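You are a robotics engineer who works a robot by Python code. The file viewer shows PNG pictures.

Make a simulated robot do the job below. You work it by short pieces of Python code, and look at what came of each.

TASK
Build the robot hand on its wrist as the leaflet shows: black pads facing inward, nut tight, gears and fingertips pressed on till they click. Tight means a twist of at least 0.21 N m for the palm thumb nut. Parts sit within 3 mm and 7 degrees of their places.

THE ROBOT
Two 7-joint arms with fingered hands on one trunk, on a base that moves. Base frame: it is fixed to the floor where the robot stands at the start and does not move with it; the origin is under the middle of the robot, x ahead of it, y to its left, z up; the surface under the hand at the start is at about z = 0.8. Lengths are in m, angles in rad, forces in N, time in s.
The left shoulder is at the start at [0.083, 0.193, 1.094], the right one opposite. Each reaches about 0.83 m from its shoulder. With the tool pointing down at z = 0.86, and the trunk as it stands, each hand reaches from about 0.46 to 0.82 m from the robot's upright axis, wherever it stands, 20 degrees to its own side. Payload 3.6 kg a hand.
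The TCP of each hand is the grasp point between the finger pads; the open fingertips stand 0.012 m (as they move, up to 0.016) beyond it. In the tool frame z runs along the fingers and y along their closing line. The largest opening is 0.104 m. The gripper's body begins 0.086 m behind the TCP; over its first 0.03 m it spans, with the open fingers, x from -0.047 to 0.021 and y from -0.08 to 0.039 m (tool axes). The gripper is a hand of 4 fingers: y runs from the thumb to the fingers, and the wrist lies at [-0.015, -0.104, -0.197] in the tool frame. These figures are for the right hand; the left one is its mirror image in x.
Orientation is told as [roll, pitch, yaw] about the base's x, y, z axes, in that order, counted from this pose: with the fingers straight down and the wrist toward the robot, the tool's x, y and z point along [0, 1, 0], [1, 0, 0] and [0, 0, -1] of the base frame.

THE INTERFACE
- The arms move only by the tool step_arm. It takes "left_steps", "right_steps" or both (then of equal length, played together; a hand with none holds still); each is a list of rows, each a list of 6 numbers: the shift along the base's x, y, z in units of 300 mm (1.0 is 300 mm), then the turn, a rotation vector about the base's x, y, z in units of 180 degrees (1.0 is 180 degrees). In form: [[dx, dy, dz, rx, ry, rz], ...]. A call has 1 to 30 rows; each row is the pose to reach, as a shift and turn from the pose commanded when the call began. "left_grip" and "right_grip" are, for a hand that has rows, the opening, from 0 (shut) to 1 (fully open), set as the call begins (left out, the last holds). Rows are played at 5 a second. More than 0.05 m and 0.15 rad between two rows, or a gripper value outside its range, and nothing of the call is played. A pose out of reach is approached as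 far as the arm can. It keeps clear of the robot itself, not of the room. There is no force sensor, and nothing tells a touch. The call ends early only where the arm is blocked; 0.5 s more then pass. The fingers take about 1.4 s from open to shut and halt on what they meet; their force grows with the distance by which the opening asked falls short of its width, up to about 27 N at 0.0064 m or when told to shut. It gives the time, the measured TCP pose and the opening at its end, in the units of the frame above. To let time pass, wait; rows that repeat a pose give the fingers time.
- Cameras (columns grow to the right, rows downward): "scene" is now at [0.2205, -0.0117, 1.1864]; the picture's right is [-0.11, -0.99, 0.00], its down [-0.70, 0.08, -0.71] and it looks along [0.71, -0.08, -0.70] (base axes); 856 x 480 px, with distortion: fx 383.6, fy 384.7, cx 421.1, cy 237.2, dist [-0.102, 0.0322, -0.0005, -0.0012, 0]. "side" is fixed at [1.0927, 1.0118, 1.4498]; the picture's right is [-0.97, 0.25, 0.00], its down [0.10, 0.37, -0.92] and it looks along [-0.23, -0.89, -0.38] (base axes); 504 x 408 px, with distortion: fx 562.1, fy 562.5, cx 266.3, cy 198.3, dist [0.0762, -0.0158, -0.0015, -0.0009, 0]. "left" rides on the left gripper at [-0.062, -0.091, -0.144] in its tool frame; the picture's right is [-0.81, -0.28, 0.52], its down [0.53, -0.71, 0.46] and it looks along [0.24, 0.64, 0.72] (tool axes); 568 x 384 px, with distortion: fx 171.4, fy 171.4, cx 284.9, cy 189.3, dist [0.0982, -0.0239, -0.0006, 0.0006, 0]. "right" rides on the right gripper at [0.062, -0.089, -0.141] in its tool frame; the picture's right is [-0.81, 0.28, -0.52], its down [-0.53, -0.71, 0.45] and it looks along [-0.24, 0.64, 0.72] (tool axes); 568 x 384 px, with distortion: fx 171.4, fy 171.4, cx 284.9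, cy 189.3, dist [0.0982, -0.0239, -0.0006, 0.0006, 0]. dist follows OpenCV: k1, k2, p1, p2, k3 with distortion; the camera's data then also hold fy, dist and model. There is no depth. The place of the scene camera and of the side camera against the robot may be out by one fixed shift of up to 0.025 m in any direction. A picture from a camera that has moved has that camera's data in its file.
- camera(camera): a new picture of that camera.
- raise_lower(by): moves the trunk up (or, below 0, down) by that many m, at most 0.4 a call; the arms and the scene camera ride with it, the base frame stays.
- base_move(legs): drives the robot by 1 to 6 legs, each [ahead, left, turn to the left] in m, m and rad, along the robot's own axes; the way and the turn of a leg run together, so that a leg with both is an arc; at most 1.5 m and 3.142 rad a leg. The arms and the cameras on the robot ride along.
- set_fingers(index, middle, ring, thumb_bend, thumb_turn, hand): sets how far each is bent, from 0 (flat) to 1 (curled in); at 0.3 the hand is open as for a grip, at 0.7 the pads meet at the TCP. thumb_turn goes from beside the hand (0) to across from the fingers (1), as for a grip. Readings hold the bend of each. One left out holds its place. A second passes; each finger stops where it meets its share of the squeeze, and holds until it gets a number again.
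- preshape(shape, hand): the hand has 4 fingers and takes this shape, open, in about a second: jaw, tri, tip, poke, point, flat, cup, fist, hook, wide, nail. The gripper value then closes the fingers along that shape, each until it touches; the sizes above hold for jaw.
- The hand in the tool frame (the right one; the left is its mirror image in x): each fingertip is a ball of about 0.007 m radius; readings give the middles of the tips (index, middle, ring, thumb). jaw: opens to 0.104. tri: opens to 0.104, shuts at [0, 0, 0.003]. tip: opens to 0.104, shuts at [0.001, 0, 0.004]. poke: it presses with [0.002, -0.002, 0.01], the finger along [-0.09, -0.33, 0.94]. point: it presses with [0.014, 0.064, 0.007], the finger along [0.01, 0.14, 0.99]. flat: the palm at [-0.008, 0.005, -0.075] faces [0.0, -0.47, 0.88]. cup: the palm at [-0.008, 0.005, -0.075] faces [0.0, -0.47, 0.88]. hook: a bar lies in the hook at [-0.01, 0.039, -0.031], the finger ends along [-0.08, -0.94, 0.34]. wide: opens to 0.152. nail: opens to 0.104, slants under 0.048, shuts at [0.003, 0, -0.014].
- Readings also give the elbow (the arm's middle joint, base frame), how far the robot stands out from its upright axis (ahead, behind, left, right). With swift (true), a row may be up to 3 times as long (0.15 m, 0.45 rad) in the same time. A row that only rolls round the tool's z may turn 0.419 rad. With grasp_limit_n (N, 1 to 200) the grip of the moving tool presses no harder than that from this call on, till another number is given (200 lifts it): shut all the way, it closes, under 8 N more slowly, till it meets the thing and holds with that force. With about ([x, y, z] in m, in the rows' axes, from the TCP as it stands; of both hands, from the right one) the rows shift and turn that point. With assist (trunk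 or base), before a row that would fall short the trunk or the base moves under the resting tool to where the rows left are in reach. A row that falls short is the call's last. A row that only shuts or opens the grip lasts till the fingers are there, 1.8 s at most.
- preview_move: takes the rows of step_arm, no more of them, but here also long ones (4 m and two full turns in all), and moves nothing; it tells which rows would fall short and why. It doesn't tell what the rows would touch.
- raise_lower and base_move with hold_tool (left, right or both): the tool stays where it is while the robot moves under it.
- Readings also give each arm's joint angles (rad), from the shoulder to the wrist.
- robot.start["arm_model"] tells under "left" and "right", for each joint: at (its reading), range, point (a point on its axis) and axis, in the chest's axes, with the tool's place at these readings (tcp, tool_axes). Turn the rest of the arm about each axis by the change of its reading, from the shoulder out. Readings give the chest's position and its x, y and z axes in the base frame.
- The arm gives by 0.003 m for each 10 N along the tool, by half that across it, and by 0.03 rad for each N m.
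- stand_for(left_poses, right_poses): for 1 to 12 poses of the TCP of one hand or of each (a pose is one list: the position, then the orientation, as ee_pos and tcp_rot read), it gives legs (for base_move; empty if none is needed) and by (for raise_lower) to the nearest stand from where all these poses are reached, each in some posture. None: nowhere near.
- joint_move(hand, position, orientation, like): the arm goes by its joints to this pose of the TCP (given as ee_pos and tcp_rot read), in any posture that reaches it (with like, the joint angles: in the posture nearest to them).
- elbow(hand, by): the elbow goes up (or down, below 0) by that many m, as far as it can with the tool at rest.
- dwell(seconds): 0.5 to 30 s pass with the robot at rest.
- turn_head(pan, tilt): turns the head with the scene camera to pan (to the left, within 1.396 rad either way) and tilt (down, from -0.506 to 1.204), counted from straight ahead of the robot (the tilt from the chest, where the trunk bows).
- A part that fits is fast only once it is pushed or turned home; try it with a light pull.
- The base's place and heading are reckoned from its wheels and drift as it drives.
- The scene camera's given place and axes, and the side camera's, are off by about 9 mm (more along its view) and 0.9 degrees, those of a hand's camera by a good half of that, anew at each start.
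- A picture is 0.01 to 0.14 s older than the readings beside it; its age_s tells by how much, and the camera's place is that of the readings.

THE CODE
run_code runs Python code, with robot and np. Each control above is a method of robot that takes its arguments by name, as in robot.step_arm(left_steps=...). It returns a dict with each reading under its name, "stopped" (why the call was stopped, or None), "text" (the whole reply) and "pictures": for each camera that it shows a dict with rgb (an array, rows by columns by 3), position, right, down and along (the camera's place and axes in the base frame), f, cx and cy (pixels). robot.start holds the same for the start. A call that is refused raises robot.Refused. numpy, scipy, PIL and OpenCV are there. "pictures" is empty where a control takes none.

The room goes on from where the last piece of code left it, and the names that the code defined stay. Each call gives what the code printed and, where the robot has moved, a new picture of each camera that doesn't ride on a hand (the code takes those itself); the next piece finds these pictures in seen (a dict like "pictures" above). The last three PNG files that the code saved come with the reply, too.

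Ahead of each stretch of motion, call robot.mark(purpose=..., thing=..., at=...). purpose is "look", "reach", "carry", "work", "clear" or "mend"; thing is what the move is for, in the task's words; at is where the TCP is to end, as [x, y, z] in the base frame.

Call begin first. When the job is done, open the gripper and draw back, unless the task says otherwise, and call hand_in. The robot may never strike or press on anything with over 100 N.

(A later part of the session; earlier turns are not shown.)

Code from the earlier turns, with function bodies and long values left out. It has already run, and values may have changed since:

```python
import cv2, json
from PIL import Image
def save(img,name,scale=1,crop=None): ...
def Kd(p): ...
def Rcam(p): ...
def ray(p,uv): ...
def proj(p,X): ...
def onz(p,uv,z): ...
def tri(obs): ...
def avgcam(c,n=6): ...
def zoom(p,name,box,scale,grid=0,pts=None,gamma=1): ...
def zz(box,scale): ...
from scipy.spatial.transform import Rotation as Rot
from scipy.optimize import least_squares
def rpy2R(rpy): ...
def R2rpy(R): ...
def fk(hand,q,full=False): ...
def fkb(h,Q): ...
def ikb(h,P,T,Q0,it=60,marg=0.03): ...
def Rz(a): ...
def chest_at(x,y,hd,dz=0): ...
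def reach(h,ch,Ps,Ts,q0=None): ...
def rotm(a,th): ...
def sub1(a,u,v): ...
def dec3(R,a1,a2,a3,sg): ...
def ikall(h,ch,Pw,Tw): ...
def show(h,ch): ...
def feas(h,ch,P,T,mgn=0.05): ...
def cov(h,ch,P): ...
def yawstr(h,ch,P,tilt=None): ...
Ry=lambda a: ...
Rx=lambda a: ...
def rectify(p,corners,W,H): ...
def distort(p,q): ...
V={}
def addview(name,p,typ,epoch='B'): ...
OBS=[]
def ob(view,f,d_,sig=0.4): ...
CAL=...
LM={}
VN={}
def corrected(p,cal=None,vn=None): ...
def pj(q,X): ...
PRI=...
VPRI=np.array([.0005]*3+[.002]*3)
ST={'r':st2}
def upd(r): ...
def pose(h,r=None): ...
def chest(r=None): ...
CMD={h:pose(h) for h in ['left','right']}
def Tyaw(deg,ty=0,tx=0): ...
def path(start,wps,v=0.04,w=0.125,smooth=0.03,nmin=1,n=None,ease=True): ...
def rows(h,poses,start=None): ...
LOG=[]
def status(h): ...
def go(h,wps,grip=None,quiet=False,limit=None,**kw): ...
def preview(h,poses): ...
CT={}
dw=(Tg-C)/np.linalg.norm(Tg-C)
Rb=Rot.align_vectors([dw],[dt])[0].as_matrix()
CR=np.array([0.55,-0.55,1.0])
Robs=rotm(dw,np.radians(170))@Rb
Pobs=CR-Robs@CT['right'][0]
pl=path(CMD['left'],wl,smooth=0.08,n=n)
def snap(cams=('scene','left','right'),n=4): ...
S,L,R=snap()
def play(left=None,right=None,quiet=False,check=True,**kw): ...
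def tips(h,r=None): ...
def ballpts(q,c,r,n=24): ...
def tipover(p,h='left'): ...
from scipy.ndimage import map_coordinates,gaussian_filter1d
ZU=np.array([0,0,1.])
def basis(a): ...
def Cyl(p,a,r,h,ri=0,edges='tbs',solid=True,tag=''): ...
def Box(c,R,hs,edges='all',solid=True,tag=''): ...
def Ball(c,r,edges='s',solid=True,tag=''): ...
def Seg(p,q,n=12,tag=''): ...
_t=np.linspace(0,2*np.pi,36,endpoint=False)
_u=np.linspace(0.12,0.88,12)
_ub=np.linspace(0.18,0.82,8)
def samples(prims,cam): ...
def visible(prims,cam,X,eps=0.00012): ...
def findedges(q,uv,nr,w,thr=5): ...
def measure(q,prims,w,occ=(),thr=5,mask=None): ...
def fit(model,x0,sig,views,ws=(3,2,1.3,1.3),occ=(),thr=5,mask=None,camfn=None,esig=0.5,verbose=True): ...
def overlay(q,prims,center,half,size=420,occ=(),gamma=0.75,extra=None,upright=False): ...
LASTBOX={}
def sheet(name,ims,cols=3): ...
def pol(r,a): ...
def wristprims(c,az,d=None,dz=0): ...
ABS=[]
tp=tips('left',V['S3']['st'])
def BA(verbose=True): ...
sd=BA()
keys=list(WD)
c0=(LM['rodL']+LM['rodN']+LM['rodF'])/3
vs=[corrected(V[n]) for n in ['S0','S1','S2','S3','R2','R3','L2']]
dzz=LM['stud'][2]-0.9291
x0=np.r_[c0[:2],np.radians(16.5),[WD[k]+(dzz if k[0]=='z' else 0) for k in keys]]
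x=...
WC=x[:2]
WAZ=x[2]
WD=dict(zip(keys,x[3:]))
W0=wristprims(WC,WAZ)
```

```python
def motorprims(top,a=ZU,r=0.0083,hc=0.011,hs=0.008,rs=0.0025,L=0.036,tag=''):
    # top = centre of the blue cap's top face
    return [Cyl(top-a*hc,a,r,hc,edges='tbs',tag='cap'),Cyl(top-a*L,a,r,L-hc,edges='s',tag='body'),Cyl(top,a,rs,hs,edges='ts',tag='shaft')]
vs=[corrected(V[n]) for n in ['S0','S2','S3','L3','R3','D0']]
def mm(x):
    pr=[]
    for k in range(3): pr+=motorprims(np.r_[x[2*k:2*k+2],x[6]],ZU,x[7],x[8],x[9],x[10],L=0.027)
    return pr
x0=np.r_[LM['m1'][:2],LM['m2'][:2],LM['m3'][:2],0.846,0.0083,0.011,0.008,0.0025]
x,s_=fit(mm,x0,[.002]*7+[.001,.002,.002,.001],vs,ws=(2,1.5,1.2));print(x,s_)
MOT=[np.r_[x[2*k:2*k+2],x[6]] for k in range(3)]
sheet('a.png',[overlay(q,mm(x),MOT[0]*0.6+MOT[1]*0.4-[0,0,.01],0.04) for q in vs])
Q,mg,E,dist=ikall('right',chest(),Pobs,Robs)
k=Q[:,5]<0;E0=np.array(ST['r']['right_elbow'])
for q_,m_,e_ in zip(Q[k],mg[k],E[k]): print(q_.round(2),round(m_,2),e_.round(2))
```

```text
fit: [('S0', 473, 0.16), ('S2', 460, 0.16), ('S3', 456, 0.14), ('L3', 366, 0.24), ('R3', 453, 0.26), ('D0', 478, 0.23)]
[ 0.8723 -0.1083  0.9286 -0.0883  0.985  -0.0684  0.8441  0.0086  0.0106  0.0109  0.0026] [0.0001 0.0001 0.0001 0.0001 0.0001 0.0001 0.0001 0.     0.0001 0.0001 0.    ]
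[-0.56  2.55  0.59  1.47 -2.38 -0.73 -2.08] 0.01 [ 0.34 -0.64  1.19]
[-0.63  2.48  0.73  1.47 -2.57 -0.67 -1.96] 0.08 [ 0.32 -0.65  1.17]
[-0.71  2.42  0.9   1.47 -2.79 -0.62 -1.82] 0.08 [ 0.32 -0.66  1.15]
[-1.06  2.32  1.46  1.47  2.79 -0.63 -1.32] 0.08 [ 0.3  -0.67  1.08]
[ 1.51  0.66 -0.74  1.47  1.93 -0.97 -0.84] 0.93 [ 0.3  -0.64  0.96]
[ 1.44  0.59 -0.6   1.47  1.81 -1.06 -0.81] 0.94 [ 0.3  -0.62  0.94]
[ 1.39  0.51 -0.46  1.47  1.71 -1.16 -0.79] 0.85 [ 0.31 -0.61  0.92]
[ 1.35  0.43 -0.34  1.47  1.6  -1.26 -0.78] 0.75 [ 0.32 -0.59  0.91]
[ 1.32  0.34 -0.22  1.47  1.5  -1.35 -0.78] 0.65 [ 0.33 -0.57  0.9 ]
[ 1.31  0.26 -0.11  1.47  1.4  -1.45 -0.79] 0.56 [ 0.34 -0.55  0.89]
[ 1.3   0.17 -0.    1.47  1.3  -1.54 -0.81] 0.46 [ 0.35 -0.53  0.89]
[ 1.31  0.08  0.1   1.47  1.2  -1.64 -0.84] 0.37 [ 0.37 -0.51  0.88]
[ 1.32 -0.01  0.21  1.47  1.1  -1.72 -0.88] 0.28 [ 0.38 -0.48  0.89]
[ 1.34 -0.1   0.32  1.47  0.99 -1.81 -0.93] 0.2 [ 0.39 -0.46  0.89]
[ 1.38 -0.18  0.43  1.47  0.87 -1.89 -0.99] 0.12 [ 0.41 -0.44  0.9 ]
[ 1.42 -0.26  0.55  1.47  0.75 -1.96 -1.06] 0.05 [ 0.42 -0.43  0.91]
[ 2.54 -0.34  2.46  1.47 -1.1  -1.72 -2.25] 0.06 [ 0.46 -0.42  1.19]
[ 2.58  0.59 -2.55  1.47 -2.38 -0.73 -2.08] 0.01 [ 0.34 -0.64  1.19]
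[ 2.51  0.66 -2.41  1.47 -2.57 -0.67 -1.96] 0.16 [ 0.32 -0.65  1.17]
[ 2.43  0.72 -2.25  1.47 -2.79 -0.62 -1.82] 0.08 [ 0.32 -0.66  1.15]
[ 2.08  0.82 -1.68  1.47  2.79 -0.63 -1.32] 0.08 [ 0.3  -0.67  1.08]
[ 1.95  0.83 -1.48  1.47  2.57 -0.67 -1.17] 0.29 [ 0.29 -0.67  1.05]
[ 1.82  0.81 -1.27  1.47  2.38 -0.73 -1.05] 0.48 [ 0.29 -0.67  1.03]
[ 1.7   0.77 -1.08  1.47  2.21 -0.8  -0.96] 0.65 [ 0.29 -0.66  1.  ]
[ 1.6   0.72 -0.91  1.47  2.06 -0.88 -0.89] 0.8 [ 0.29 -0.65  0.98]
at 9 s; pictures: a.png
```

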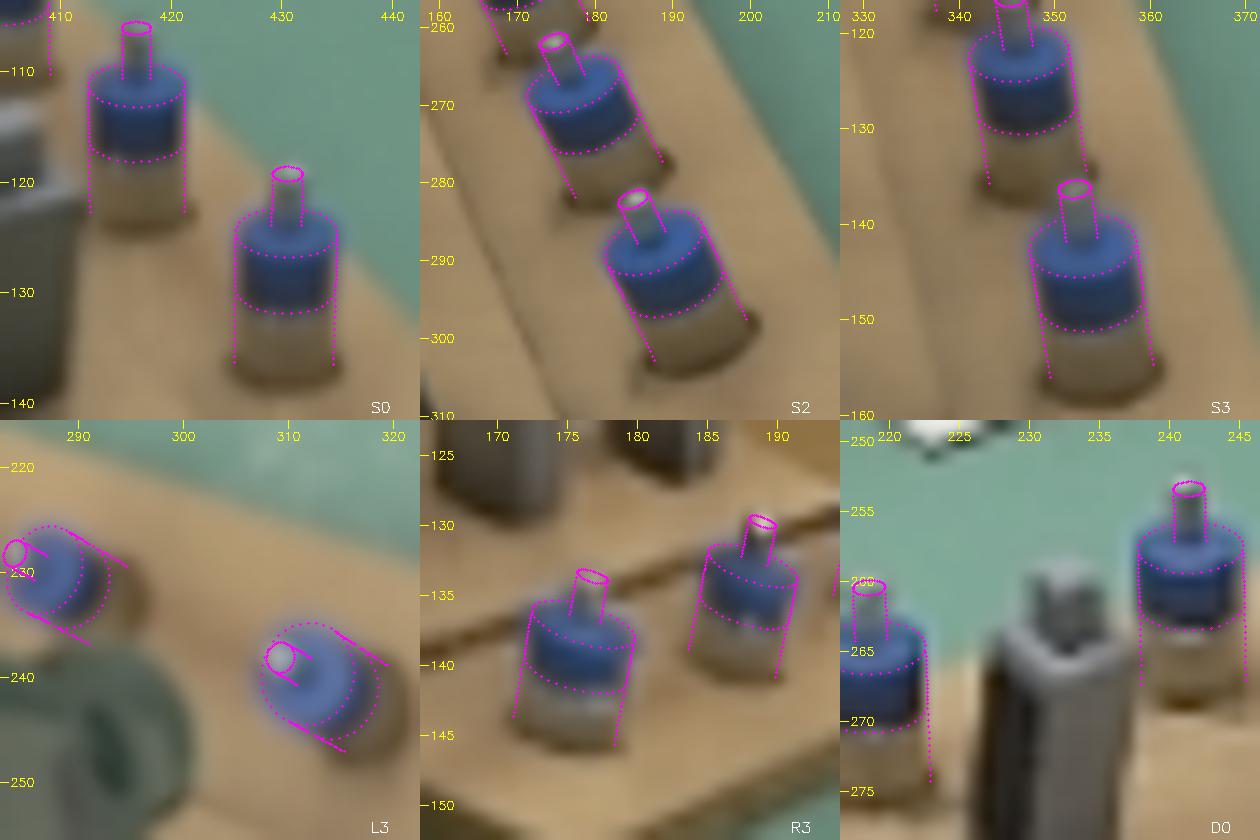

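```python
P,Rr=pose('left',V['S3']['st'])
s3=zz((170,0),5.5);r3=zz((40,0),7)
for k,a,b in [('thumbIP',(862,290),(793,428)),('idxDIP',(1092,210),(1074,579)),('idxPIP',(1101,80),(1109,507)),('band',(800,125),(770,265))]:
    X,e=tri([(corrected(V['S3']),s3(*a)),(corrected(V['R3']),r3(*b))]);print(k,Rr.T@(X-P),e)
def sols(h,P,R,sign=None,zmin=0.93):
    Q,mg,E,dist=ikall(h,chest(),P,R)
    if not len(Q): return Q,mg,E
    sgn=-1 if h=='right' else 1;el=(E-chest()[0])@chest()[1]
    k=(Q[:,2]<0.6)&(Q[:,2]>-2.2)&(Q[:,0]>0.3)&(E[:,2]>zmin)&((sgn*el[:,1]>0.15)|(el[:,0]>0.2))
    if sign: k&=np.sign(Q[:,5])==sign
    return Q[k],mg[k],E[k]
for a in range(160,260,10):
    R=rotm(dw,np.radians(a))@Rb;P=CR-R@CT['right'][0]
    t=preview('right',path(CMD['right'],[(P,R)]))['text'];print(a,P.round(3),t[:110].replace('\n',' '))
SH=np.array([0.445,-0.125,0.85])
for y in range(-30,200,30):
    Q,mg,E=sols('right',SH,Tyaw(y),1)
    if len(Q): i=mg.argmax();print('shell R',y,Q[i].round(2),round(mg[i],2),E[i].round(2))
for y in range(-180,180,30):
  for tx in (0,15,30):
    Q,mg,E=sols('left',SH,Tyaw(y,0,tx),-1)
    if len(Q): i=mg.argmax();print('shell L',y,tx,Q[i].round(2),round(mg[i],2),E[i].round(2))
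```

```text
thumbIP [-0.0094 -0.0365 -0.0175] [array([0. , 0.2]), array([ 0.1, -0.1])]
idxDIP [-0.0181  0.0335 -0.0106] [array([ 0. , -0.1]), array([-0.,  0.])]
idxPIP [-0.0191  0.0393 -0.0356] [array([-0. ,  0.5]), array([ 0.1, -0.2])]
band [-0.0068 -0.0431 -0.0514] [array([-0. , -0.3]), array([-0.1,  0.2])]
160 [ 0.701 -0.468  0.952] right hand would fall short: row 1, 2, 3, 4, 5, 6 (row 1: joint 7 at its end (1 is at the shoulder); short by 
170 [ 0.695 -0.473  0.93 ] right hand would fall short: row 1, 2, 3, 4, 5, 6 (row 1: joint 7 at its end (1 is at the shoulder); short by 
180 [ 0.685 -0.476  0.91 ] right hand would fall short: row 1, 2, 3, 4, 5 (row 1: joint 7 at its end (1 is at the shoulder); short by 0.0
190 [ 0.672 -0.478  0.892] right hand would fall short: row 1, 2, 3, 4, 5 (row 1: joint 7 at its end (1 is at the shoulder); short by 0.0
200 [ 0.656 -0.479  0.876] right hand would fall short: row 1, 2, 3, 4, 5 (row 1: joint 7 at its end (1 is at the shoulder); short by 0.0
210 [ 0.638 -0.478  0.863] right hand would fall short: row 1, 2, 3, 4, 5, 6 (row 1: joint 7 at its end (1 is at the shoulder); short by 
220 [ 0.618 -0.476  0.853] right hand would fall short: row 1, 2, 3, 4, 5, 6, 7 (row 1: joint 7 at its end (1 is at the shoulder); short 
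230 [ 0.596 -0.473  0.846] right hand would fall short: row 3, 7, 8 (row 3: joint 7 at its end (1 is at the shoulder); short by 0.008 m a
240 [ 0.574 -0.469  0.843] every row is in reach right fingertips at the last pose, as now bent (base frame): [[0.585, -0.459, 0.841], [0
250 [ 0.552 -0.464  0.844] every row is in reach right fingertips at the last pose, as now bent (base frame): [[0.564, -0.454, 0.841], [0
shell R 0 [ 2.09 -0.31 -1.74  2.26 -2.25  1.84 -1.02] 0.09 [ 0.48 -0.39  1.08]
shell R 30 [ 2.05 -0.1  -1.73  2.36 -2.39  1.52 -1.58] 0.16 [ 0.47 -0.46  1.06]
shell R 60 [ 1.98  0.08 -1.66  2.31 -2.24  1.16 -2.27] 0.2 [ 0.45 -0.51  1.04]
shell R 90 [ 2.5  -0.01 -1.99  2.15 -1.6   0.39 -2.96] 0.04 [ 0.45 -0.48  1.19]
shell R 120 [ 1.89  0.02 -1.53  1.92 -1.4   1.17  2.46] 0.42 [ 0.45 -0.49  1.02]
shell R 150 [ 1.98 -0.14 -1.59  1.69 -1.12  1.37  1.88] 0.27 [ 0.47 -0.44  1.05]
shell R 180 [ 1.97 -0.31 -1.59  1.51 -1.09  1.68  1.46] 0.09 [ 0.48 -0.39  1.05]
shell L -180 0 [ 1.25  0.98 -0.78  2.46  1.93 -1.79 -1.3 ] 0.05 [0.54 0.14 0.96]
shell L 120 0 [ 1.89  0.72 -1.52  2.47  1.96 -1.91 -1.91] 0.04 [0.62 0.03 1.03]
shell L 150 0 [ 1.53  0.85 -1.12  2.44  1.97 -1.93 -1.58] 0.08 [0.58 0.09 0.98]
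at 9 s; pictures: scene, side
```

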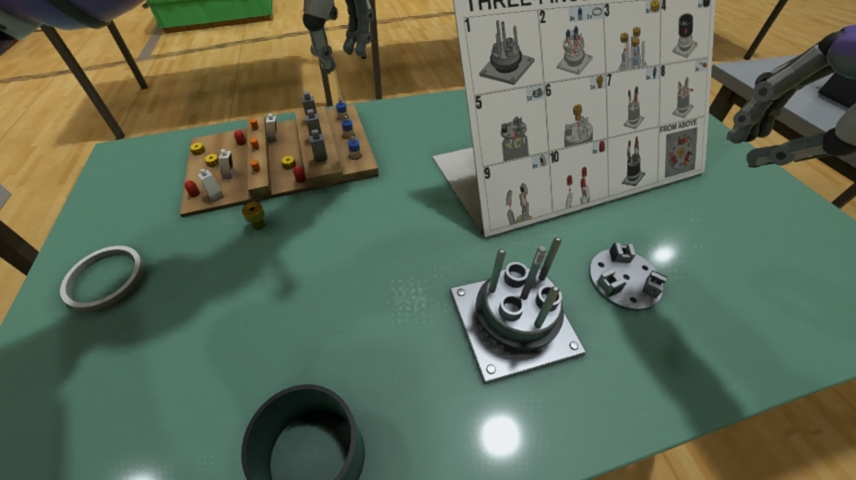

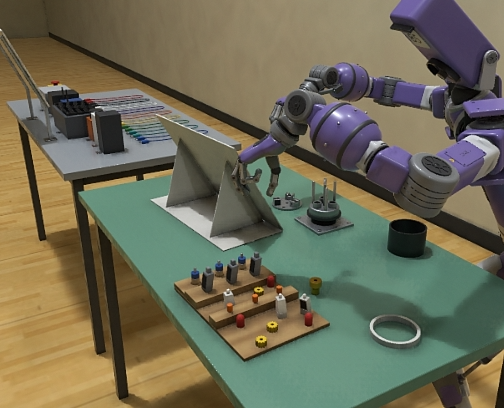

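```python
def campose(h,P,R):
    p=dict(V['R3'] if h=='right' else V['L3']);p.pop('f32',None);p['name']=None
    p['position']=P+R@CT[h][0];p['right'],p['down'],p['along']=CT[h][1]@R.T
    return corrected(p)
tp_=np.array([[WC[0]+dx,WC[1]+dy,z] for dx,dy in [(0.045,0),(-0.045,0),(0,-0.045)] for z in (0.85,1.05)])
rng=np.random.default_rng(0);cand=[]
for i in range(2500):
    az=np.radians(rng.uniform(-125,-85));dd=rng.uniform(0.19,0.25);C=np.r_[WC+dd*np.array([np.cos(az),np.sin(az)]),rng.uniform(0.99,1.05)]
    dw=np.r_[WC,0.945]-C;dw/=np.linalg.norm(dw)
    xc=np.array([rng.uniform(-1.0,-0.4),rng.uniform(-0.5,0.4),1]);dt=xc@CT['right'][1];dt/=np.linalg.norm(dt)
    R=rotm(dw,np.radians(rng.uniform(0,360)))@Rot.align_vectors([dw],[dt])[0].as_matrix();P=C-R@CT['right'][0]
    hp=P+np.array([[0,0,0.01],[-0.035,0.03,0],[-0.045,0.04,-0.08],[0.01,-0.035,-0.02],[0.015,0.035,-0.01]])@R.T
    cl=np.linalg.norm(hp[:,:2]-WC,axis=1).min()
    if hp[:,2].min()<0.865 or cl<0.135 or P[2]>0.96: continue
    uv=pj(campose('right',P,R),tp_)
    if uv[:,0].min()<8 or uv[:,0].max()>262 or uv[:,1].min()<8 or uv[:,1].max()>376: continue
    Q,mg,E=sols('right',P,R,1)
    k=(Q[:,6]<0)&(Q[:,5]>0.3)&(E[:,2]>0.97) if len(Q) else []
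    if not np.any(k): continue
    j=np.where(k,mg,-1).argmax()
    cand.append((mg[j],cl,dd,np.degrees(az),C,P,R,Q[j],E[j]))
cand.sort(key=lambda c:-min(c[0],0.3)-3*c[1]+1.5*c[2])
for i,c in enumerate(cand[:10]):
    t=preview('right',path(CMD['right'],[(c[5],c[6])]))['text']
    print(i,np.round(c[:4],3),c[4].round(3),c[5].round(3),np.degrees(R2rpy(c[6])).round(0),c[7].round(2),c[8].round(2),t[:50])
```

```text
0 [   0.421    0.148    0.235 -107.706] [ 0.523 -0.554  1.026] [ 0.46  -0.403  0.955] [-85.  72. 176.] [ 2.33  1.2  -1.9   2.09 -0.64  1.15 -1.09] [ 0.18 -0.7   1.11] every row is in reach
right fingertips at the last
1 [   0.303    0.142    0.229 -113.952] [ 0.502 -0.539  1.011] [ 0.457 -0.381  0.942] [-105.   79.  153.] [ 2.31  1.25 -1.98  2.21 -0.66  0.92 -1.18] [ 0.17 -0.7   1.11] every row is in reach
right fingertips at the last
2 [  0.584   0.146   0.242 -95.446] [ 0.572 -0.571  1.003] [ 0.48  -0.43   0.943] [-92.  69. 179.] [ 2.16  1.05 -1.75  1.8  -0.6   1.42 -1.22] [ 0.23 -0.7   1.09] every row is in reach
right fingertips at the last
3 [  0.58    0.142   0.245 -92.925] [ 0.582 -0.575  1.006] [ 0.485 -0.441  0.94 ] [156.  78.  82.] [ 2.17  0.97 -1.9   1.63 -0.44  1.43 -1.94] [ 0.25 -0.69  1.09] every row is in reach
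right fingertips at the last
4 [  0.64    0.139   0.244 -87.785] [ 0.604 -0.573  1.039] [ 0.521 -0.456  0.934] [ 60.  83. -15.] [ 2.29  0.93 -1.93  1.61 -0.6   1.36 -1.86] [ 0.26 -0.69  1.12] every row is in reach
right fingertips at the last
5 [   0.148    0.151    0.235 -120.154] [ 0.476 -0.533  1.043] [ 0.446 -0.38   0.958] [ -66.   70. -180.] [ 2.63  1.28 -2.14  2.37 -0.8   0.91 -0.69] [ 0.15 -0.7   1.14] every row is in reach
right fingertips at the last
6 [   0.084    0.149    0.248 -117.682] [ 0.48  -0.549  1.038] [ 0.609 -0.486  0.933] [ 55. -14.  -7.] [ 1.28  1.07 -0.78  1.91 -1.21  0.56 -2.92] [ 0.18 -0.68  0.98] every row is in reach
right fingertips at the last
7 [   0.002    0.135    0.196 -121.818] [ 0.491 -0.497  1.041] [ 0.64  -0.462  0.95 ] [ 25. -29.  12.] [ 1.59  1.01 -1.02  1.96 -1.56  0.53 -3.  ] [ 0.22 -0.69  1.01] every row is in reach
right fingertips at the last
at 9 s; pictures: scene, side
```

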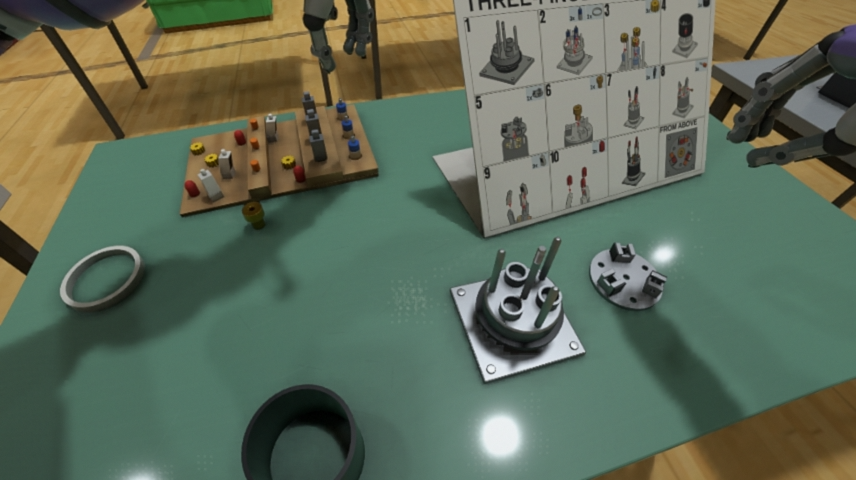

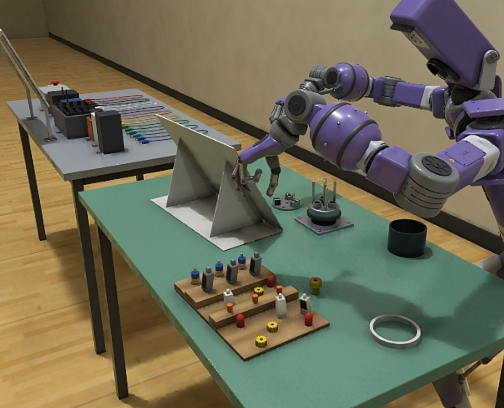

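```python
Pobs,Robs=cand[2][5],cand[2][6]
pr=path(CMD['right'],[(Pobs,Robs)]);n=len(pr)
pl=path(CMD['left'],[(MOT[0]+[-0.004,0,0.07],Tyaw(-25)),(MOT[0]+[0,0,0.032],Tyaw(-25))],n=n)
robot.mark(purpose='reach',thing='first motor',at=list(pl[-1][0]))
r=play(left=pl,right=pr)
S,L,R=snap()
pr_=mm(x);tpv=[Ball(c,0.007,solid=False) for c in tips('left')[[0,1,3]]]
sheet('a.png',[overlay(corrected(p),pr_[:3]+tpv,MOT[0]+[0,0,0.015],0.05) for p in (S,L,R)])
zoom(R,'b.png',(0,0,568,384),2,pts=pj(corrected(R),samples(W0,corrected(R)['position'])[0]))
```

```text
left t 14.6 pos [ 0.8711 -0.1091  0.876 ] err mm [-1.2 -0.8 -0.1] rot err deg [ 0.31 -0.27 -0.21] w 0.0389 chest [0.2276, -0.2067, 1.1069]
right t 14.6 pos [ 0.4832 -0.4315  0.9433] err mm [ 2.9 -1.3  0. ] rot err deg [-0.16  0.41  0.06] w 0.0099 chest [0.2276, -0.2067, 1.1069]
snap 4
at 15 s; pictures: scene, side, a.png, b.png
```

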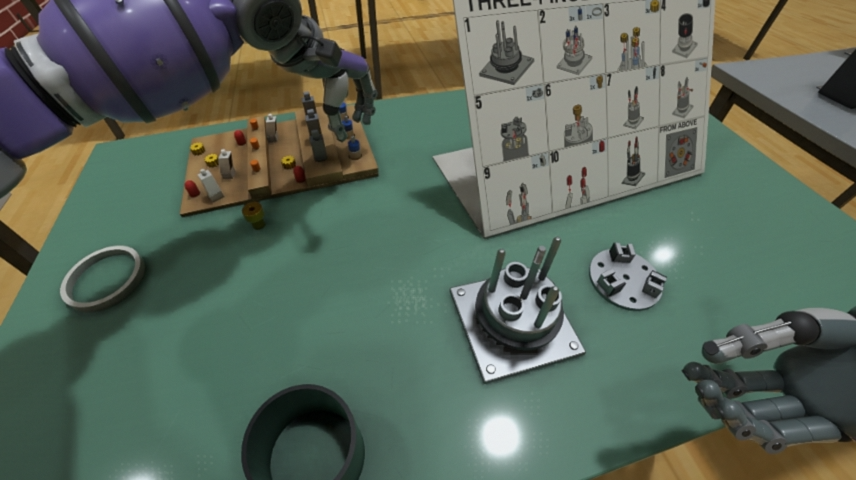

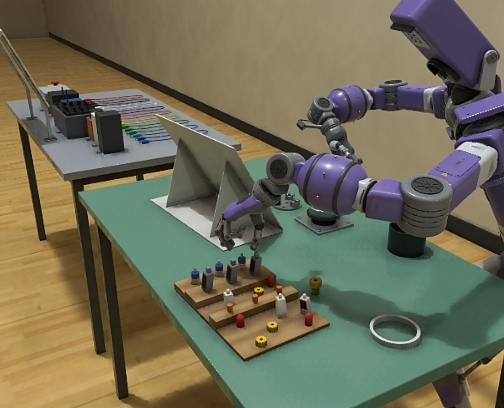

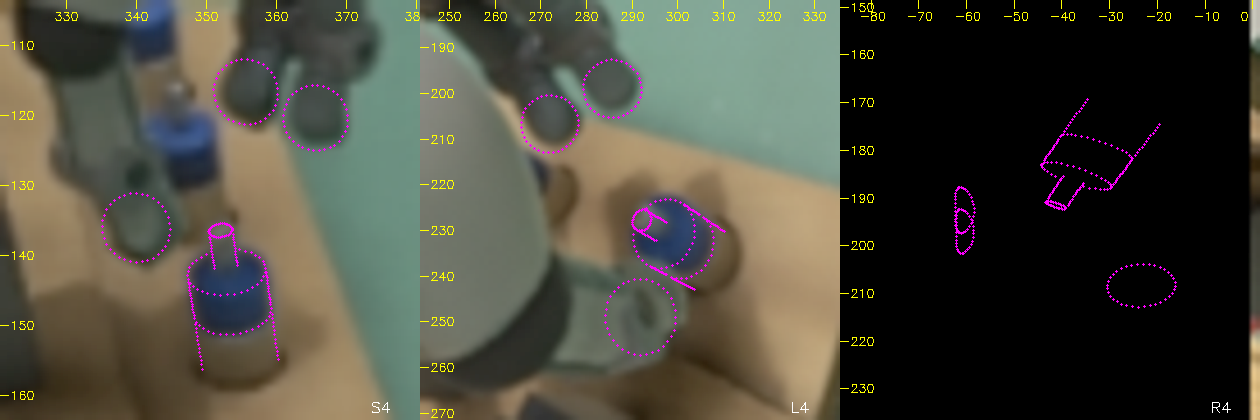

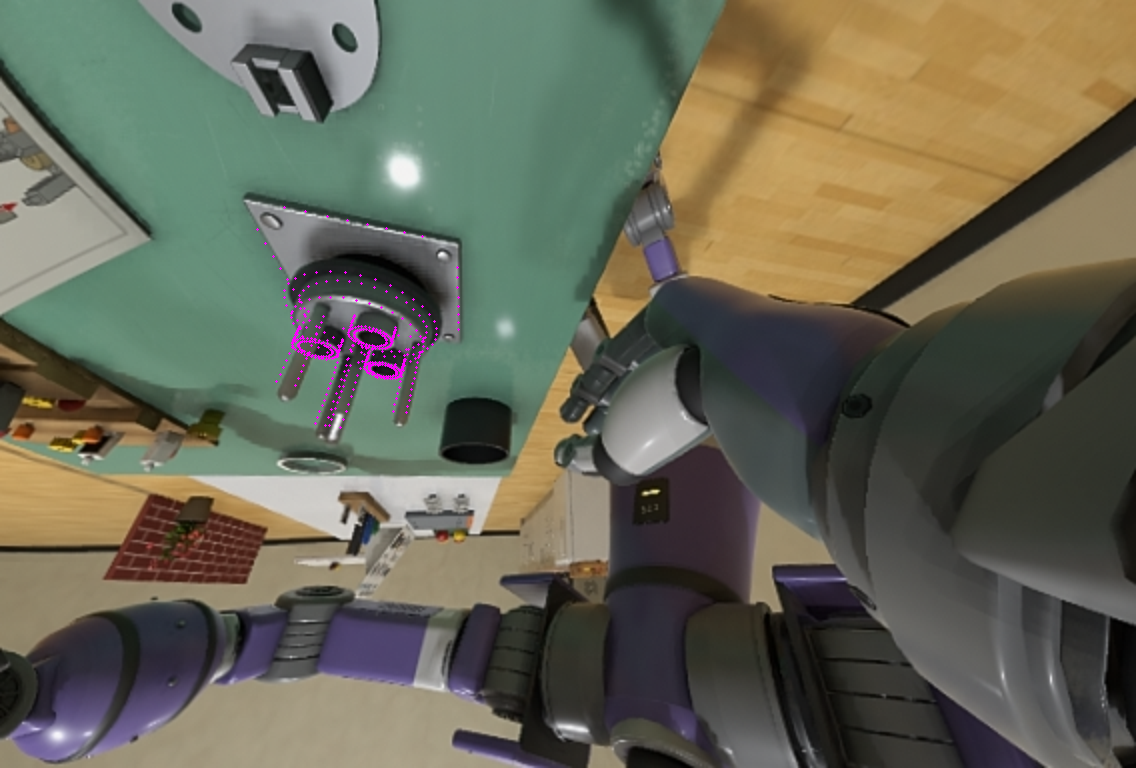

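```python
def setpose(q,pos,R):
    q=dict(q);q['position']=pos;q['R']=R;q['right'],q['down'],q['along']=R;return q
def nudge(q,d):
    return setpose(q,q['position']+d[3:6] if len(d)>3 else q['position'],Rot.from_rotvec(d[:3]).as_matrix()@q['R'])
def flow(a,b,mask=None):
    ga,gb=[cv2.cvtColor(p['rgb'],cv2.COLOR_RGB2GRAY).astype(np.float32) for p in (a,b)]
    ga,gb=[np.clip(g/np.median(g)*100,0,255).astype(np.uint8) for g in (ga,gb)]
    p0=cv2.goodFeaturesToTrack(ga,400,0.01,8,mask=mask)
    p1,s_,e=cv2.calcOpticalFlowPyrLK(ga,gb,p0,None,winSize=(15,15),maxLevel=2,criteria=(3,40,0.003))
    k=(s_[:,0]==1)&(e[:,0]<6)
    return p0[k,0].astype(float),p1[k,0].astype(float)
def track(ref,p,verbose=True):
    """pose of p from a registered picture of the same, nearly unmoved camera"""
    a,b=flow(ref,p);v=ray(ref,a);t=np.where(v[:,2]<-0.05,(0.83-ref['position'][2])/np.minimum(v[:,2],-0.05),1.5);X=ref['position']+v*np.clip(t,0.15,1.5)[:,None]
    m=np.median(b-a,0);k=np.linalg.norm(b-a-m,axis=1)<1.2
    q0=setpose(p,ref['position'],ref['R'])
    f=lambda d:np.r_[(pj(nudge(q0,d),X[k])-b[k]).ravel()/0.15,d[3:]/0.0003]
    so=least_squares(f,np.zeros(6),loss='cauchy',x_scale=1e-3)
    if verbose: print('track',p.get('name'),k.sum(),'shift px',m.round(2))
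    return nudge(q0,so.x)
def register(q,prims,ws=(3,2,1.3),occ=(),sig=(.006,.006,.004,.001,.001,.001),mask=None,verbose=True):
    x,sd=fit(lambda x:prims,np.zeros(6),sig,[q],ws=ws,occ=occ,camfn=lambda x,j,q:nudge(q,x),mask=mask,verbose=verbose)
    return nudge(q,x)
VC={}
def view(q,prims,center,half,size=420,occ=(),gamma=0.75,extra=None,up=ZU,key=None):
    """upright virtual view of radius half (m) round a point; ticks every 10 mm"""
    c=np.asarray(center,float);a=c-q['position'];D=np.linalg.norm(a);a=a/D;rt=np.cross(a,up);rt/=np.linalg.norm(rt);dn=np.cross(a,rt)
    Rv=np.array([rt,dn,a]);f=size/2/half*D;cx=(size-1)/2
    g=np.stack(np.meshgrid(np.arange(size),np.arange(size)),-1);d_=np.dstack([(g-cx)/f,np.ones((size,size))])@Rv@q['R'].T
    uv=distort(q,d_[...,:2]/np.maximum(d_[...,2:],0.3)).astype(np.float32)
    im=cv2.remap(q['rgb'],uv[...,0],uv[...,1],cv2.INTER_CUBIC)
    im=np.ascontiguousarray((255*(im/255.)**gamma).astype(np.uint8))
    def dots(X,col):
        Xc=(np.reshape(X,(-1,3))-q['position'])@Rv.T
        for u in Xc[:,:2]/Xc[:,2:]*f+cx:
            i,j=int(round(u[0])),int(round(u[1]))
            if 0<=i<size-1 and 0<=j<size-1: im[j:j+2,i:i+2]=col
    if prims:
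        X,T,I=samples(prims,q['position']);dots(X[visible(list(prims)+list(occ),q['position'],X)],(255,0,255))
    if extra is not None: dots(extra,(0,255,255))
    for t in np.arange(-10,11)*0.01:
        k=int(round(cx+t*f/D))
        if 0<=k<size: im[:5,k]=(255,255,0);im[k,:5]=(255,255,0)
    cv2.putText(im,str(q.get('name','')),(size-50,size-8),0,0.5,(255,255,255),1)
    VC[key or q.get('name')]=(q,Rv,f,cx);return im
def click(key,X,Y):
    q,Rv,f,cx=VC[key];return q,pj(q,q['position']+np.array([(X-cx)/f,(Y-cx)/f,1])@Rv)
REF={'scene':register(corrected(V['S3']),W0+mm(x),ws=(1.5,1.2))}
qS=track(REF['scene'],S)
qR=register(corrected(R),W0);REF['right']=qR
print(pj(qR,np.r_[WC,0.9])-pj(corrected(R),np.r_[WC,0.9]))
qL=corrected(L)
xm,_=fit(lambda y:motorprims(y,ZU,0.0086,0.0106,0.0109,0.0026,0.027),MOT[0],[.002]*3,[qS,qL],occ=[Ball(tips('left')[3],0.011)]);print(xm,xm-MOT[0])
sheet('a.png',[view(qR,W0,np.r_[WC,0.88],0.06,600),view(qR,None,[0.657,-0.481,0.815],0.05,600,key='x')],2)
```

```text
fit: [('S3', 874, 0.14)]
track S4 292 shift px [-0.13  0.02]
fit: [('R4', 407, 0.2)]
[1.7132 0.0745]
fit: [('S4', 151, 0.17), ('L4', 132, 0.42)]
[ 0.873  -0.1085  0.8436] [ 0.0007 -0.0002 -0.0005]
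at 15 s; pictures: a.png
```

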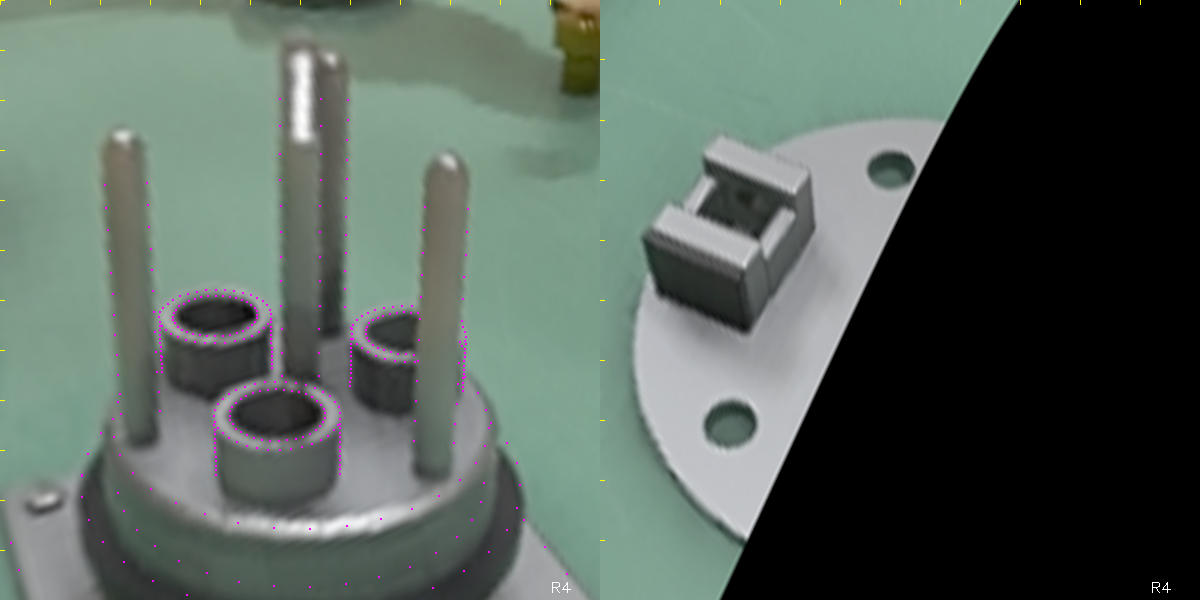

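```python
def err(h): return pose(h)[0]-CMD[h][0]
def shut(h,grip=0.0,limit=None,n=1):
    kw={h+'_grip':float(grip)}
    if limit is not None: kw['grasp_limit_n']=limit
    r=play(**{h:[CMD[h]]*n},check=False,**kw);print(r[h+'_fingertips'],r[h+'_bend']);return r
T=Tyaw(-25)
tg=np.r_[xm[:2],0.841]-T@[0,0.0012,0]-err('left')
robot.mark(purpose='reach',thing='first motor',at=list(tg))
go('left',[(tg,T)],v=0.015)
shut('left',0.0,10)
def look(cams=('scene','left','right'),n=4):
    out=[]
    for p in snap(cams,n):
        if p['typ'] in REF: out.append(track(REF[p['typ']],p,False))
        else: out.append(corrected(p))
    return out
def tipballs(h='left',r=0.007,solid=False,edges='s',idx=(0,1,3)): return [Ball(c,r,edges=edges,solid=solid) for c in tips(h)[list(idx)]]
MP=lambda top,a=ZU,L=0.036: motorprims(top,a,0.0085,0.0106,0.0105,0.0026,L)
qS,qL=look(('scene','left'))
sheet('a.png',[view(q,MP(xm,L=0.027)+tipballs(),xm,0.04,500) for q in (qS,qL)],2)
```

```text
left t 15.8 pos [ 0.8728 -0.1072  0.8406] err mm [-0.2 -0.  -0.5] rot err deg [ 0.26 -0.25 -0.21] w 0.0389 chest [0.2277, -0.2068, 1.1068]
left t 17.9 pos [ 0.8729 -0.1072  0.8408] err mm [-0.1 -0.  -0.3] rot err deg [ 0.21 -0.35 -0.21] w 0.0112 chest [0.2277, -0.2068, 1.1068]
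[[-0.0089, 0.0084, 0.0045], [0.0074, 0.0109, 0.0033], [0.025, -0.0063, -0.0597], [-0.0005, -0.0156, 0.0024]] [0.69, 0.67, 0.98, 0.63, 1.0]
snap 5
at 18 s; pictures: scene, side, a.png
```

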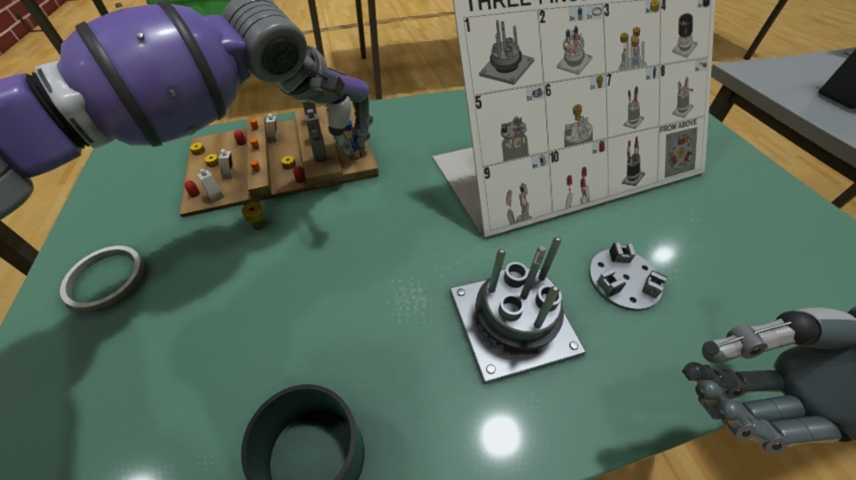

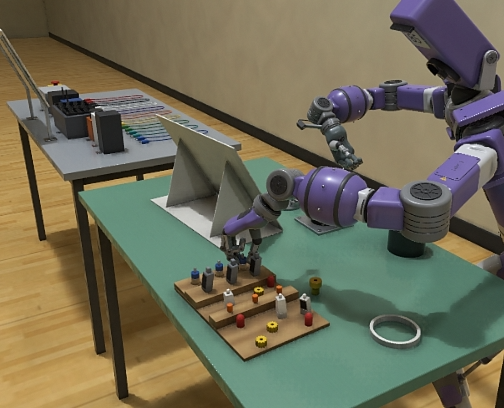

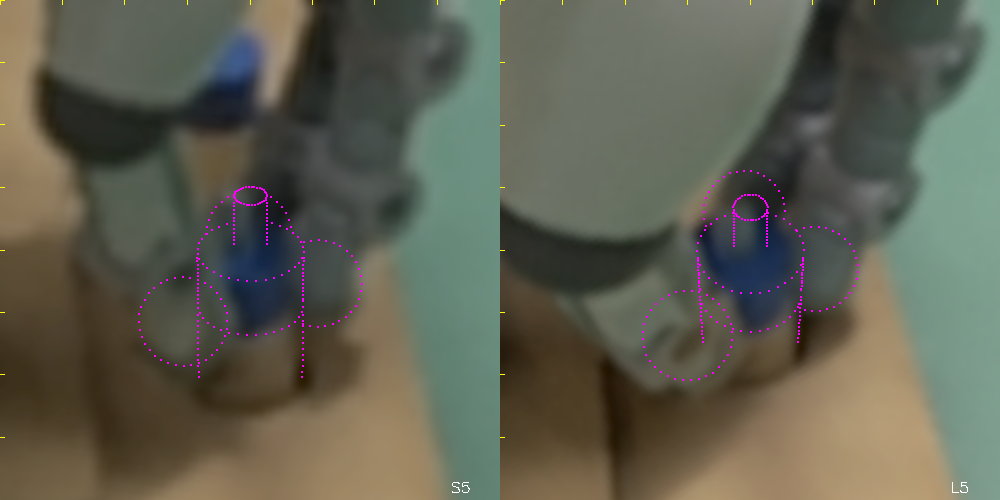

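```python
SOCK=[np.r_[WC,0]+pol(WD['rsock'],WAZ+k*2*np.pi/3) for k in range(3)]  # B(far), A, C
def Z(p,z): return np.r_[np.asarray(p)[:2],z]
p0=CMD['left'][0];T=Tyaw(60)
off=np.array([0.001,-0.0016,0])
tg=Z(SOCK[0]-T@off,0.942)
robot.mark(purpose='carry',thing='first motor',at=list(Z(tg,0.89)))
ps=path(CMD['left'],[(Z(p0,0.86),Tyaw(-25))],v=0.01,ease=False)
ps+=path(ps[-1],[(Z(p0,0.91),Tyaw(-22)),([0.71,-0.2,0.985],Tyaw(30)),(Z(tg,0.985),T),(tg,T)],smooth=0.04)
play(left=ps)
print(ST['r']['left_fingertips'],ST['r']['left_joint angles'])
qS,qL,qR=look()
P,Rr=pose('left');top0=P+Rr@(off+[0,0,-0.003])
sheet('a.png',[view(q,MP(top0)+tipballs(),top0-[0,0,0.015],0.045,420) for q in (qS,qL,qR)])
```

```text
left t 21.8 pos [ 0.6205 -0.3237  0.9414] err mm [ 1.2 -1.6 -0.6] rot err deg [-0.09 -0.28 -0.18] w 0.0099 chest [0.2277, -0.2078, 1.1047]
[[-0.0097, 0.0073, 0.0036], [0.0086, 0.0107, 0.0039], [0.0262, -0.0034, -0.0663], [-0.0008, -0.0142, 0.0021]] [2.62, 0.148, -1.97, 1.707, 1.826, -1.84, 2.847]
snap 6
at 22 s; pictures: scene, side, a.png
```

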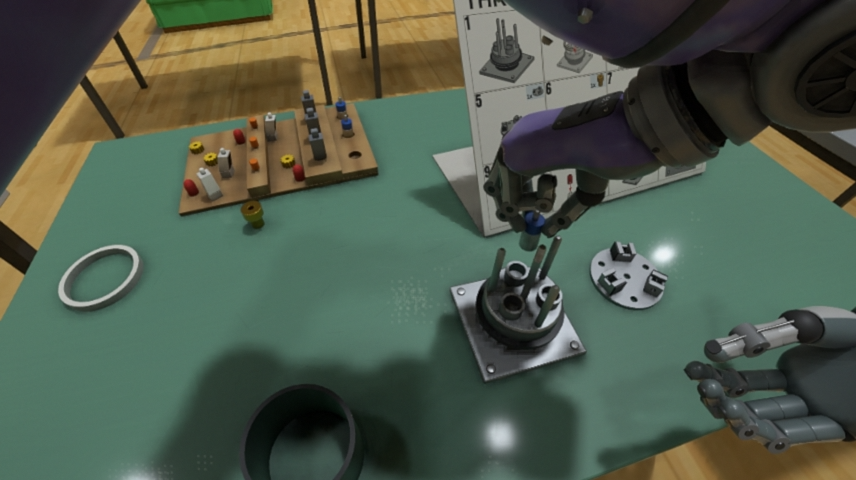

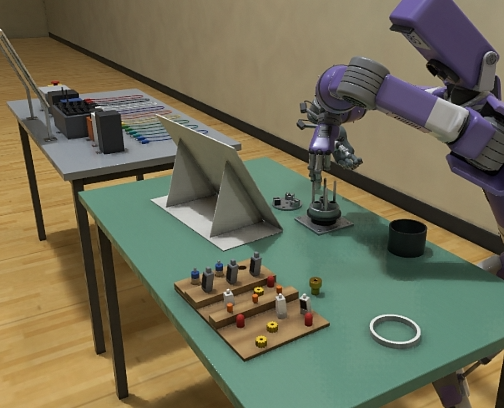

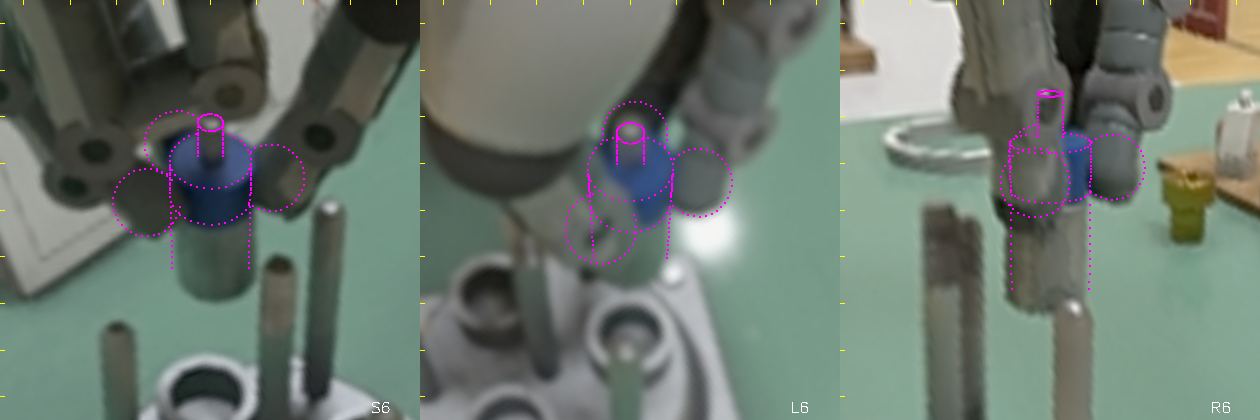

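```python
def axis(a,b): 
    v=np.array([a,b,1.]);return v/np.linalg.norm(v)
def handocc(h='left',r=0.0075):
    """rough solids of the fingers, for occlusion only"""
    P,Rr=pose(h);f=np.array(ST['r'][h+'_fingertips']);o=[]
    def chain(pts,rs):
        for a,b,r_ in zip(pts[:-1],pts[1:],rs):
            a=P+Rr@a;b=P+Rr@b;Ln=np.linalg.norm(b-a);o.append(Cyl(a,(b-a)/Ln,r_,Ln,edges=''));o.append(Ball(a,r_,edges=''))
    for i in range(3):
        if f[i][2]>-0.02:
            s=np.clip((0.059-f[i][1])/0.05,0,1.1);dip=f[i]+0.017*np.array([0,np.sin(s*0.95),-np.cos(s*0.95)]);pip=dip+0.024*np.array([0,np.sin(s*0.65-0.2),-np.cos(s*0.65-0.2)])
            chain([f[i],dip,pip,np.array([f[i][0],0.03,-0.08])],[r,r+0.0015,r+0.002])
        else: o.append(Ball(P+Rr@f[i],r+0.003,edges=''))
    s=np.clip((f[3][1]+0.058)/0.05,0,1.1);ip=f[3]+0.022*np.array([0,-np.sin(s*0.8),-np.cos(s*0.8)]);mc=np.array([0,-0.035+0.3*(f[3][1]+0.015),-0.052])
    chain([f[3],ip,mc,np.array([0,-0.03,-0.09])],[r,r+0.002,0.018])
    return o
def regall(qs,prims=None,occ=None,verbose=True):
    occ=handocc() if occ is None else occ;out=[]
    for q in qs:
        if q['typ']=='left': q2=register(q,prims or W0,ws=(3,2,1.3),occ=occ,sig=(.003,.003,.002,.001,.001,.001),verbose=False)
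        else: q2=register(q,prims or W0,ws=(2,1.3),occ=occ,sig=(.002,.002,.001,.0005,.0005,.0005),verbose=False)
        c=np.r_[WC,0.9]
        if verbose: print(q['name'],'reg shift',(pj(q2,c)-pj(q,c)).round(2),end='; ')
        out.append(q2)
    if verbose: print()
    return out
qs=regall([qS,qL,qR],occ=handocc()+MP(top0))
def fitmotor(qs,top0,L=None,a0=(0,0)):
    f=lambda y:(lambda pr:[pr[0],dict(pr[1],e='sb'),pr[2]])(MP(y[:3],axis(y[3],y[4]),y[5]))
    y,sd=fit(f,np.r_[top0,a0,L or 0.036],[.002,.002,.002,.08,.08,0.0002 if L else .003],qs,occ=handocc()+W0,ws=(2.5,1.8,1.3,1.0))
    a=axis(y[3],y[4]);bot=y[:3]-a*y[5];print('top',y[:3],'tilt deg',np.degrees(y[3:5]).round(1),'L',round(y[5],4),'bottom',bot,'sd',sd.round(4))
    return y[:3],a,bot,f(y)
top,a,bot,pr_=fitmotor(qs,top0)
print('bottom - socket',(bot-SOCK[0])[:2])
sheet('a.png',[view(q,pr_+W0,top0-[0,0,0.035],0.055,420,occ=handocc()) for q in qs])
```

```text
S6 reg shift [ 0.35 -0.04]; L6 reg shift [ 0.19 -1.23]; R6 reg shift [-0.05 -0.16]; 
fit: [('S6', 122, 0.28), ('L6', 90, 0.34), ('R6', 89, 0.27)]
top [ 0.618  -0.3247  0.9449] tilt deg [0.5 0.9] L 0.0354 bottom [ 0.6177 -0.3253  0.9095] sd [0.0001 0.0001 0.0001 0.0043 0.0041 0.0002]
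bottom - socket [ 0.0001 -0.0023]
at 22 s; pictures: a.png
```

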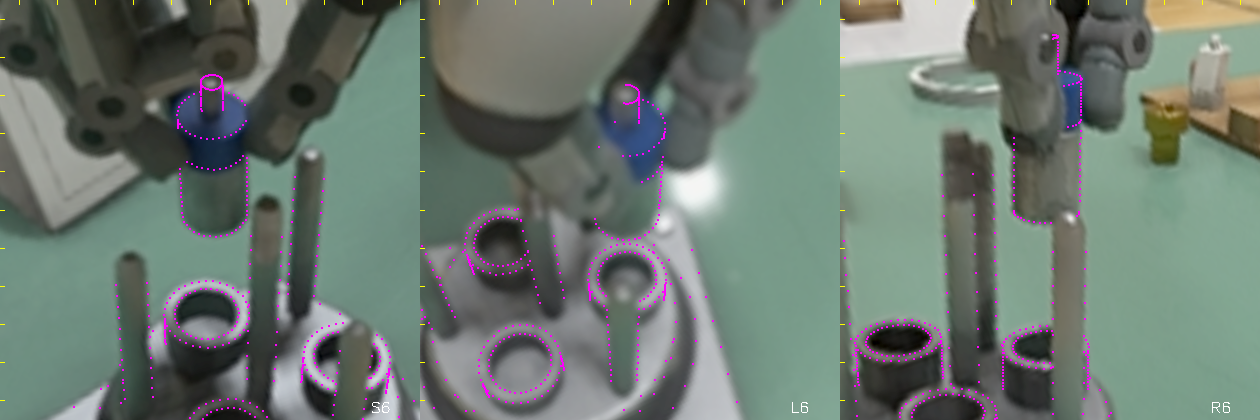

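```python
def shift(h,d,dR=None,about=None):
    p,R=CMD[h]
    if dR is None: return (p+np.asarray(d),R)
    about=p if about is None else np.asarray(about)
    return (about+dR@(p-about)+np.asarray(d),dR@R)
dd=Z(SOCK[0],0.872)-bot
go('left',[shift('left',[dd[0],dd[1],-0.012]),shift('left',dd)],v=0.014)
print(ST['r']['left_fingertips'],ST['r']['left_joint angles'])
top0=top+dd
qs=regall(look(),occ=handocc()+MP(top0))
top,a,bot,pr_=fitmotor(qs,top0,0.0355)
print('bottom - socket',(bot-SOCK[0])[:2])
sheet('a.png',[view(q,pr_+W0,top0-[0,0,0.02],0.04,420,occ=handocc()) for q in qs])
```

```text
left t 22.9 pos [ 0.6186 -0.321   0.9039] err mm [-0.6 -1.2 -0.6] rot err deg [-0.04 -0.18 -0.3 ] w 0.0086 chest [0.2276, -0.2078, 1.1048]
[[-0.0097, 0.0073, 0.0036], [0.0086, 0.0107, 0.0039], [0.0262, -0.0034, -0.0663], [0.0001, -0.0151, 0.0028]] [2.552, 0.148, -2.005, 1.737, 1.77, -1.791, 2.894]
snap 7
Traceback (most recent call last):
  File "code29", line 10, in <module>
    qs=regall(look(),occ=handocc()+MP(top0))
              ~~~~^^
  File "code26", line 15, in look
    if p['typ'] in REF: out.append(track(REF[p['typ']],p,False))
                                   ~~~~~^^^^^^^^^^^^^^^^^^^^^^^
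  File "code25", line 15, in track
    a,b=flow(ref,p);v=ray(ref,a);t=np.where(v[:,2]<-0.05,(0.83-ref['position'][2])/np.minimum(v[:,2],-0.05),1.5);X=ref['position']+v*np.clip(t,0.15,1.5)[:,None]
                      ~~~^^^^^^^
  File "code2", line 10, in ray
    x=cv2.undistortPointsIter(np.array(uv,float).reshape(-1,1,2),K,d,None,None,(3,50,1e-9)).reshape(-1,2)
      ~~~~~~~~~~~~~~~~~~~~~~~^^^^^^^^^^^^^^^^^^^^^^^^^^^^^^^^^^^^^^^^^^^^^^^^^^^^^^^^^^^^^^
cv2.error: OpenCV(4.12.0) /io/opencv/modules/calib3d/src/undistort.dispatch.cpp:347: error: (-215:Assertion failed) CV_IS_MAT(_src) && CV_IS_MAT(_dst) && (_src->rows == 1 || _src->cols == 1) && (_dst->rows == 1 || _dst->cols == 1) && _src->cols + _src->rows - 1 == _dst->rows + _dst->cols - 1 && (CV_MAT_TYPE(_src->type) == CV_32FC2 || CV_MAT_TYPE(_src->type) == CV_64FC2) && (CV_MAT_TYPE(_dst->type) == CV_32FC2 || CV_MAT_TYPE(_dst->type) == CV_64FC2) in function 'cvUndistortPointsInternal'
at 23 s; pictures: scene, side
```

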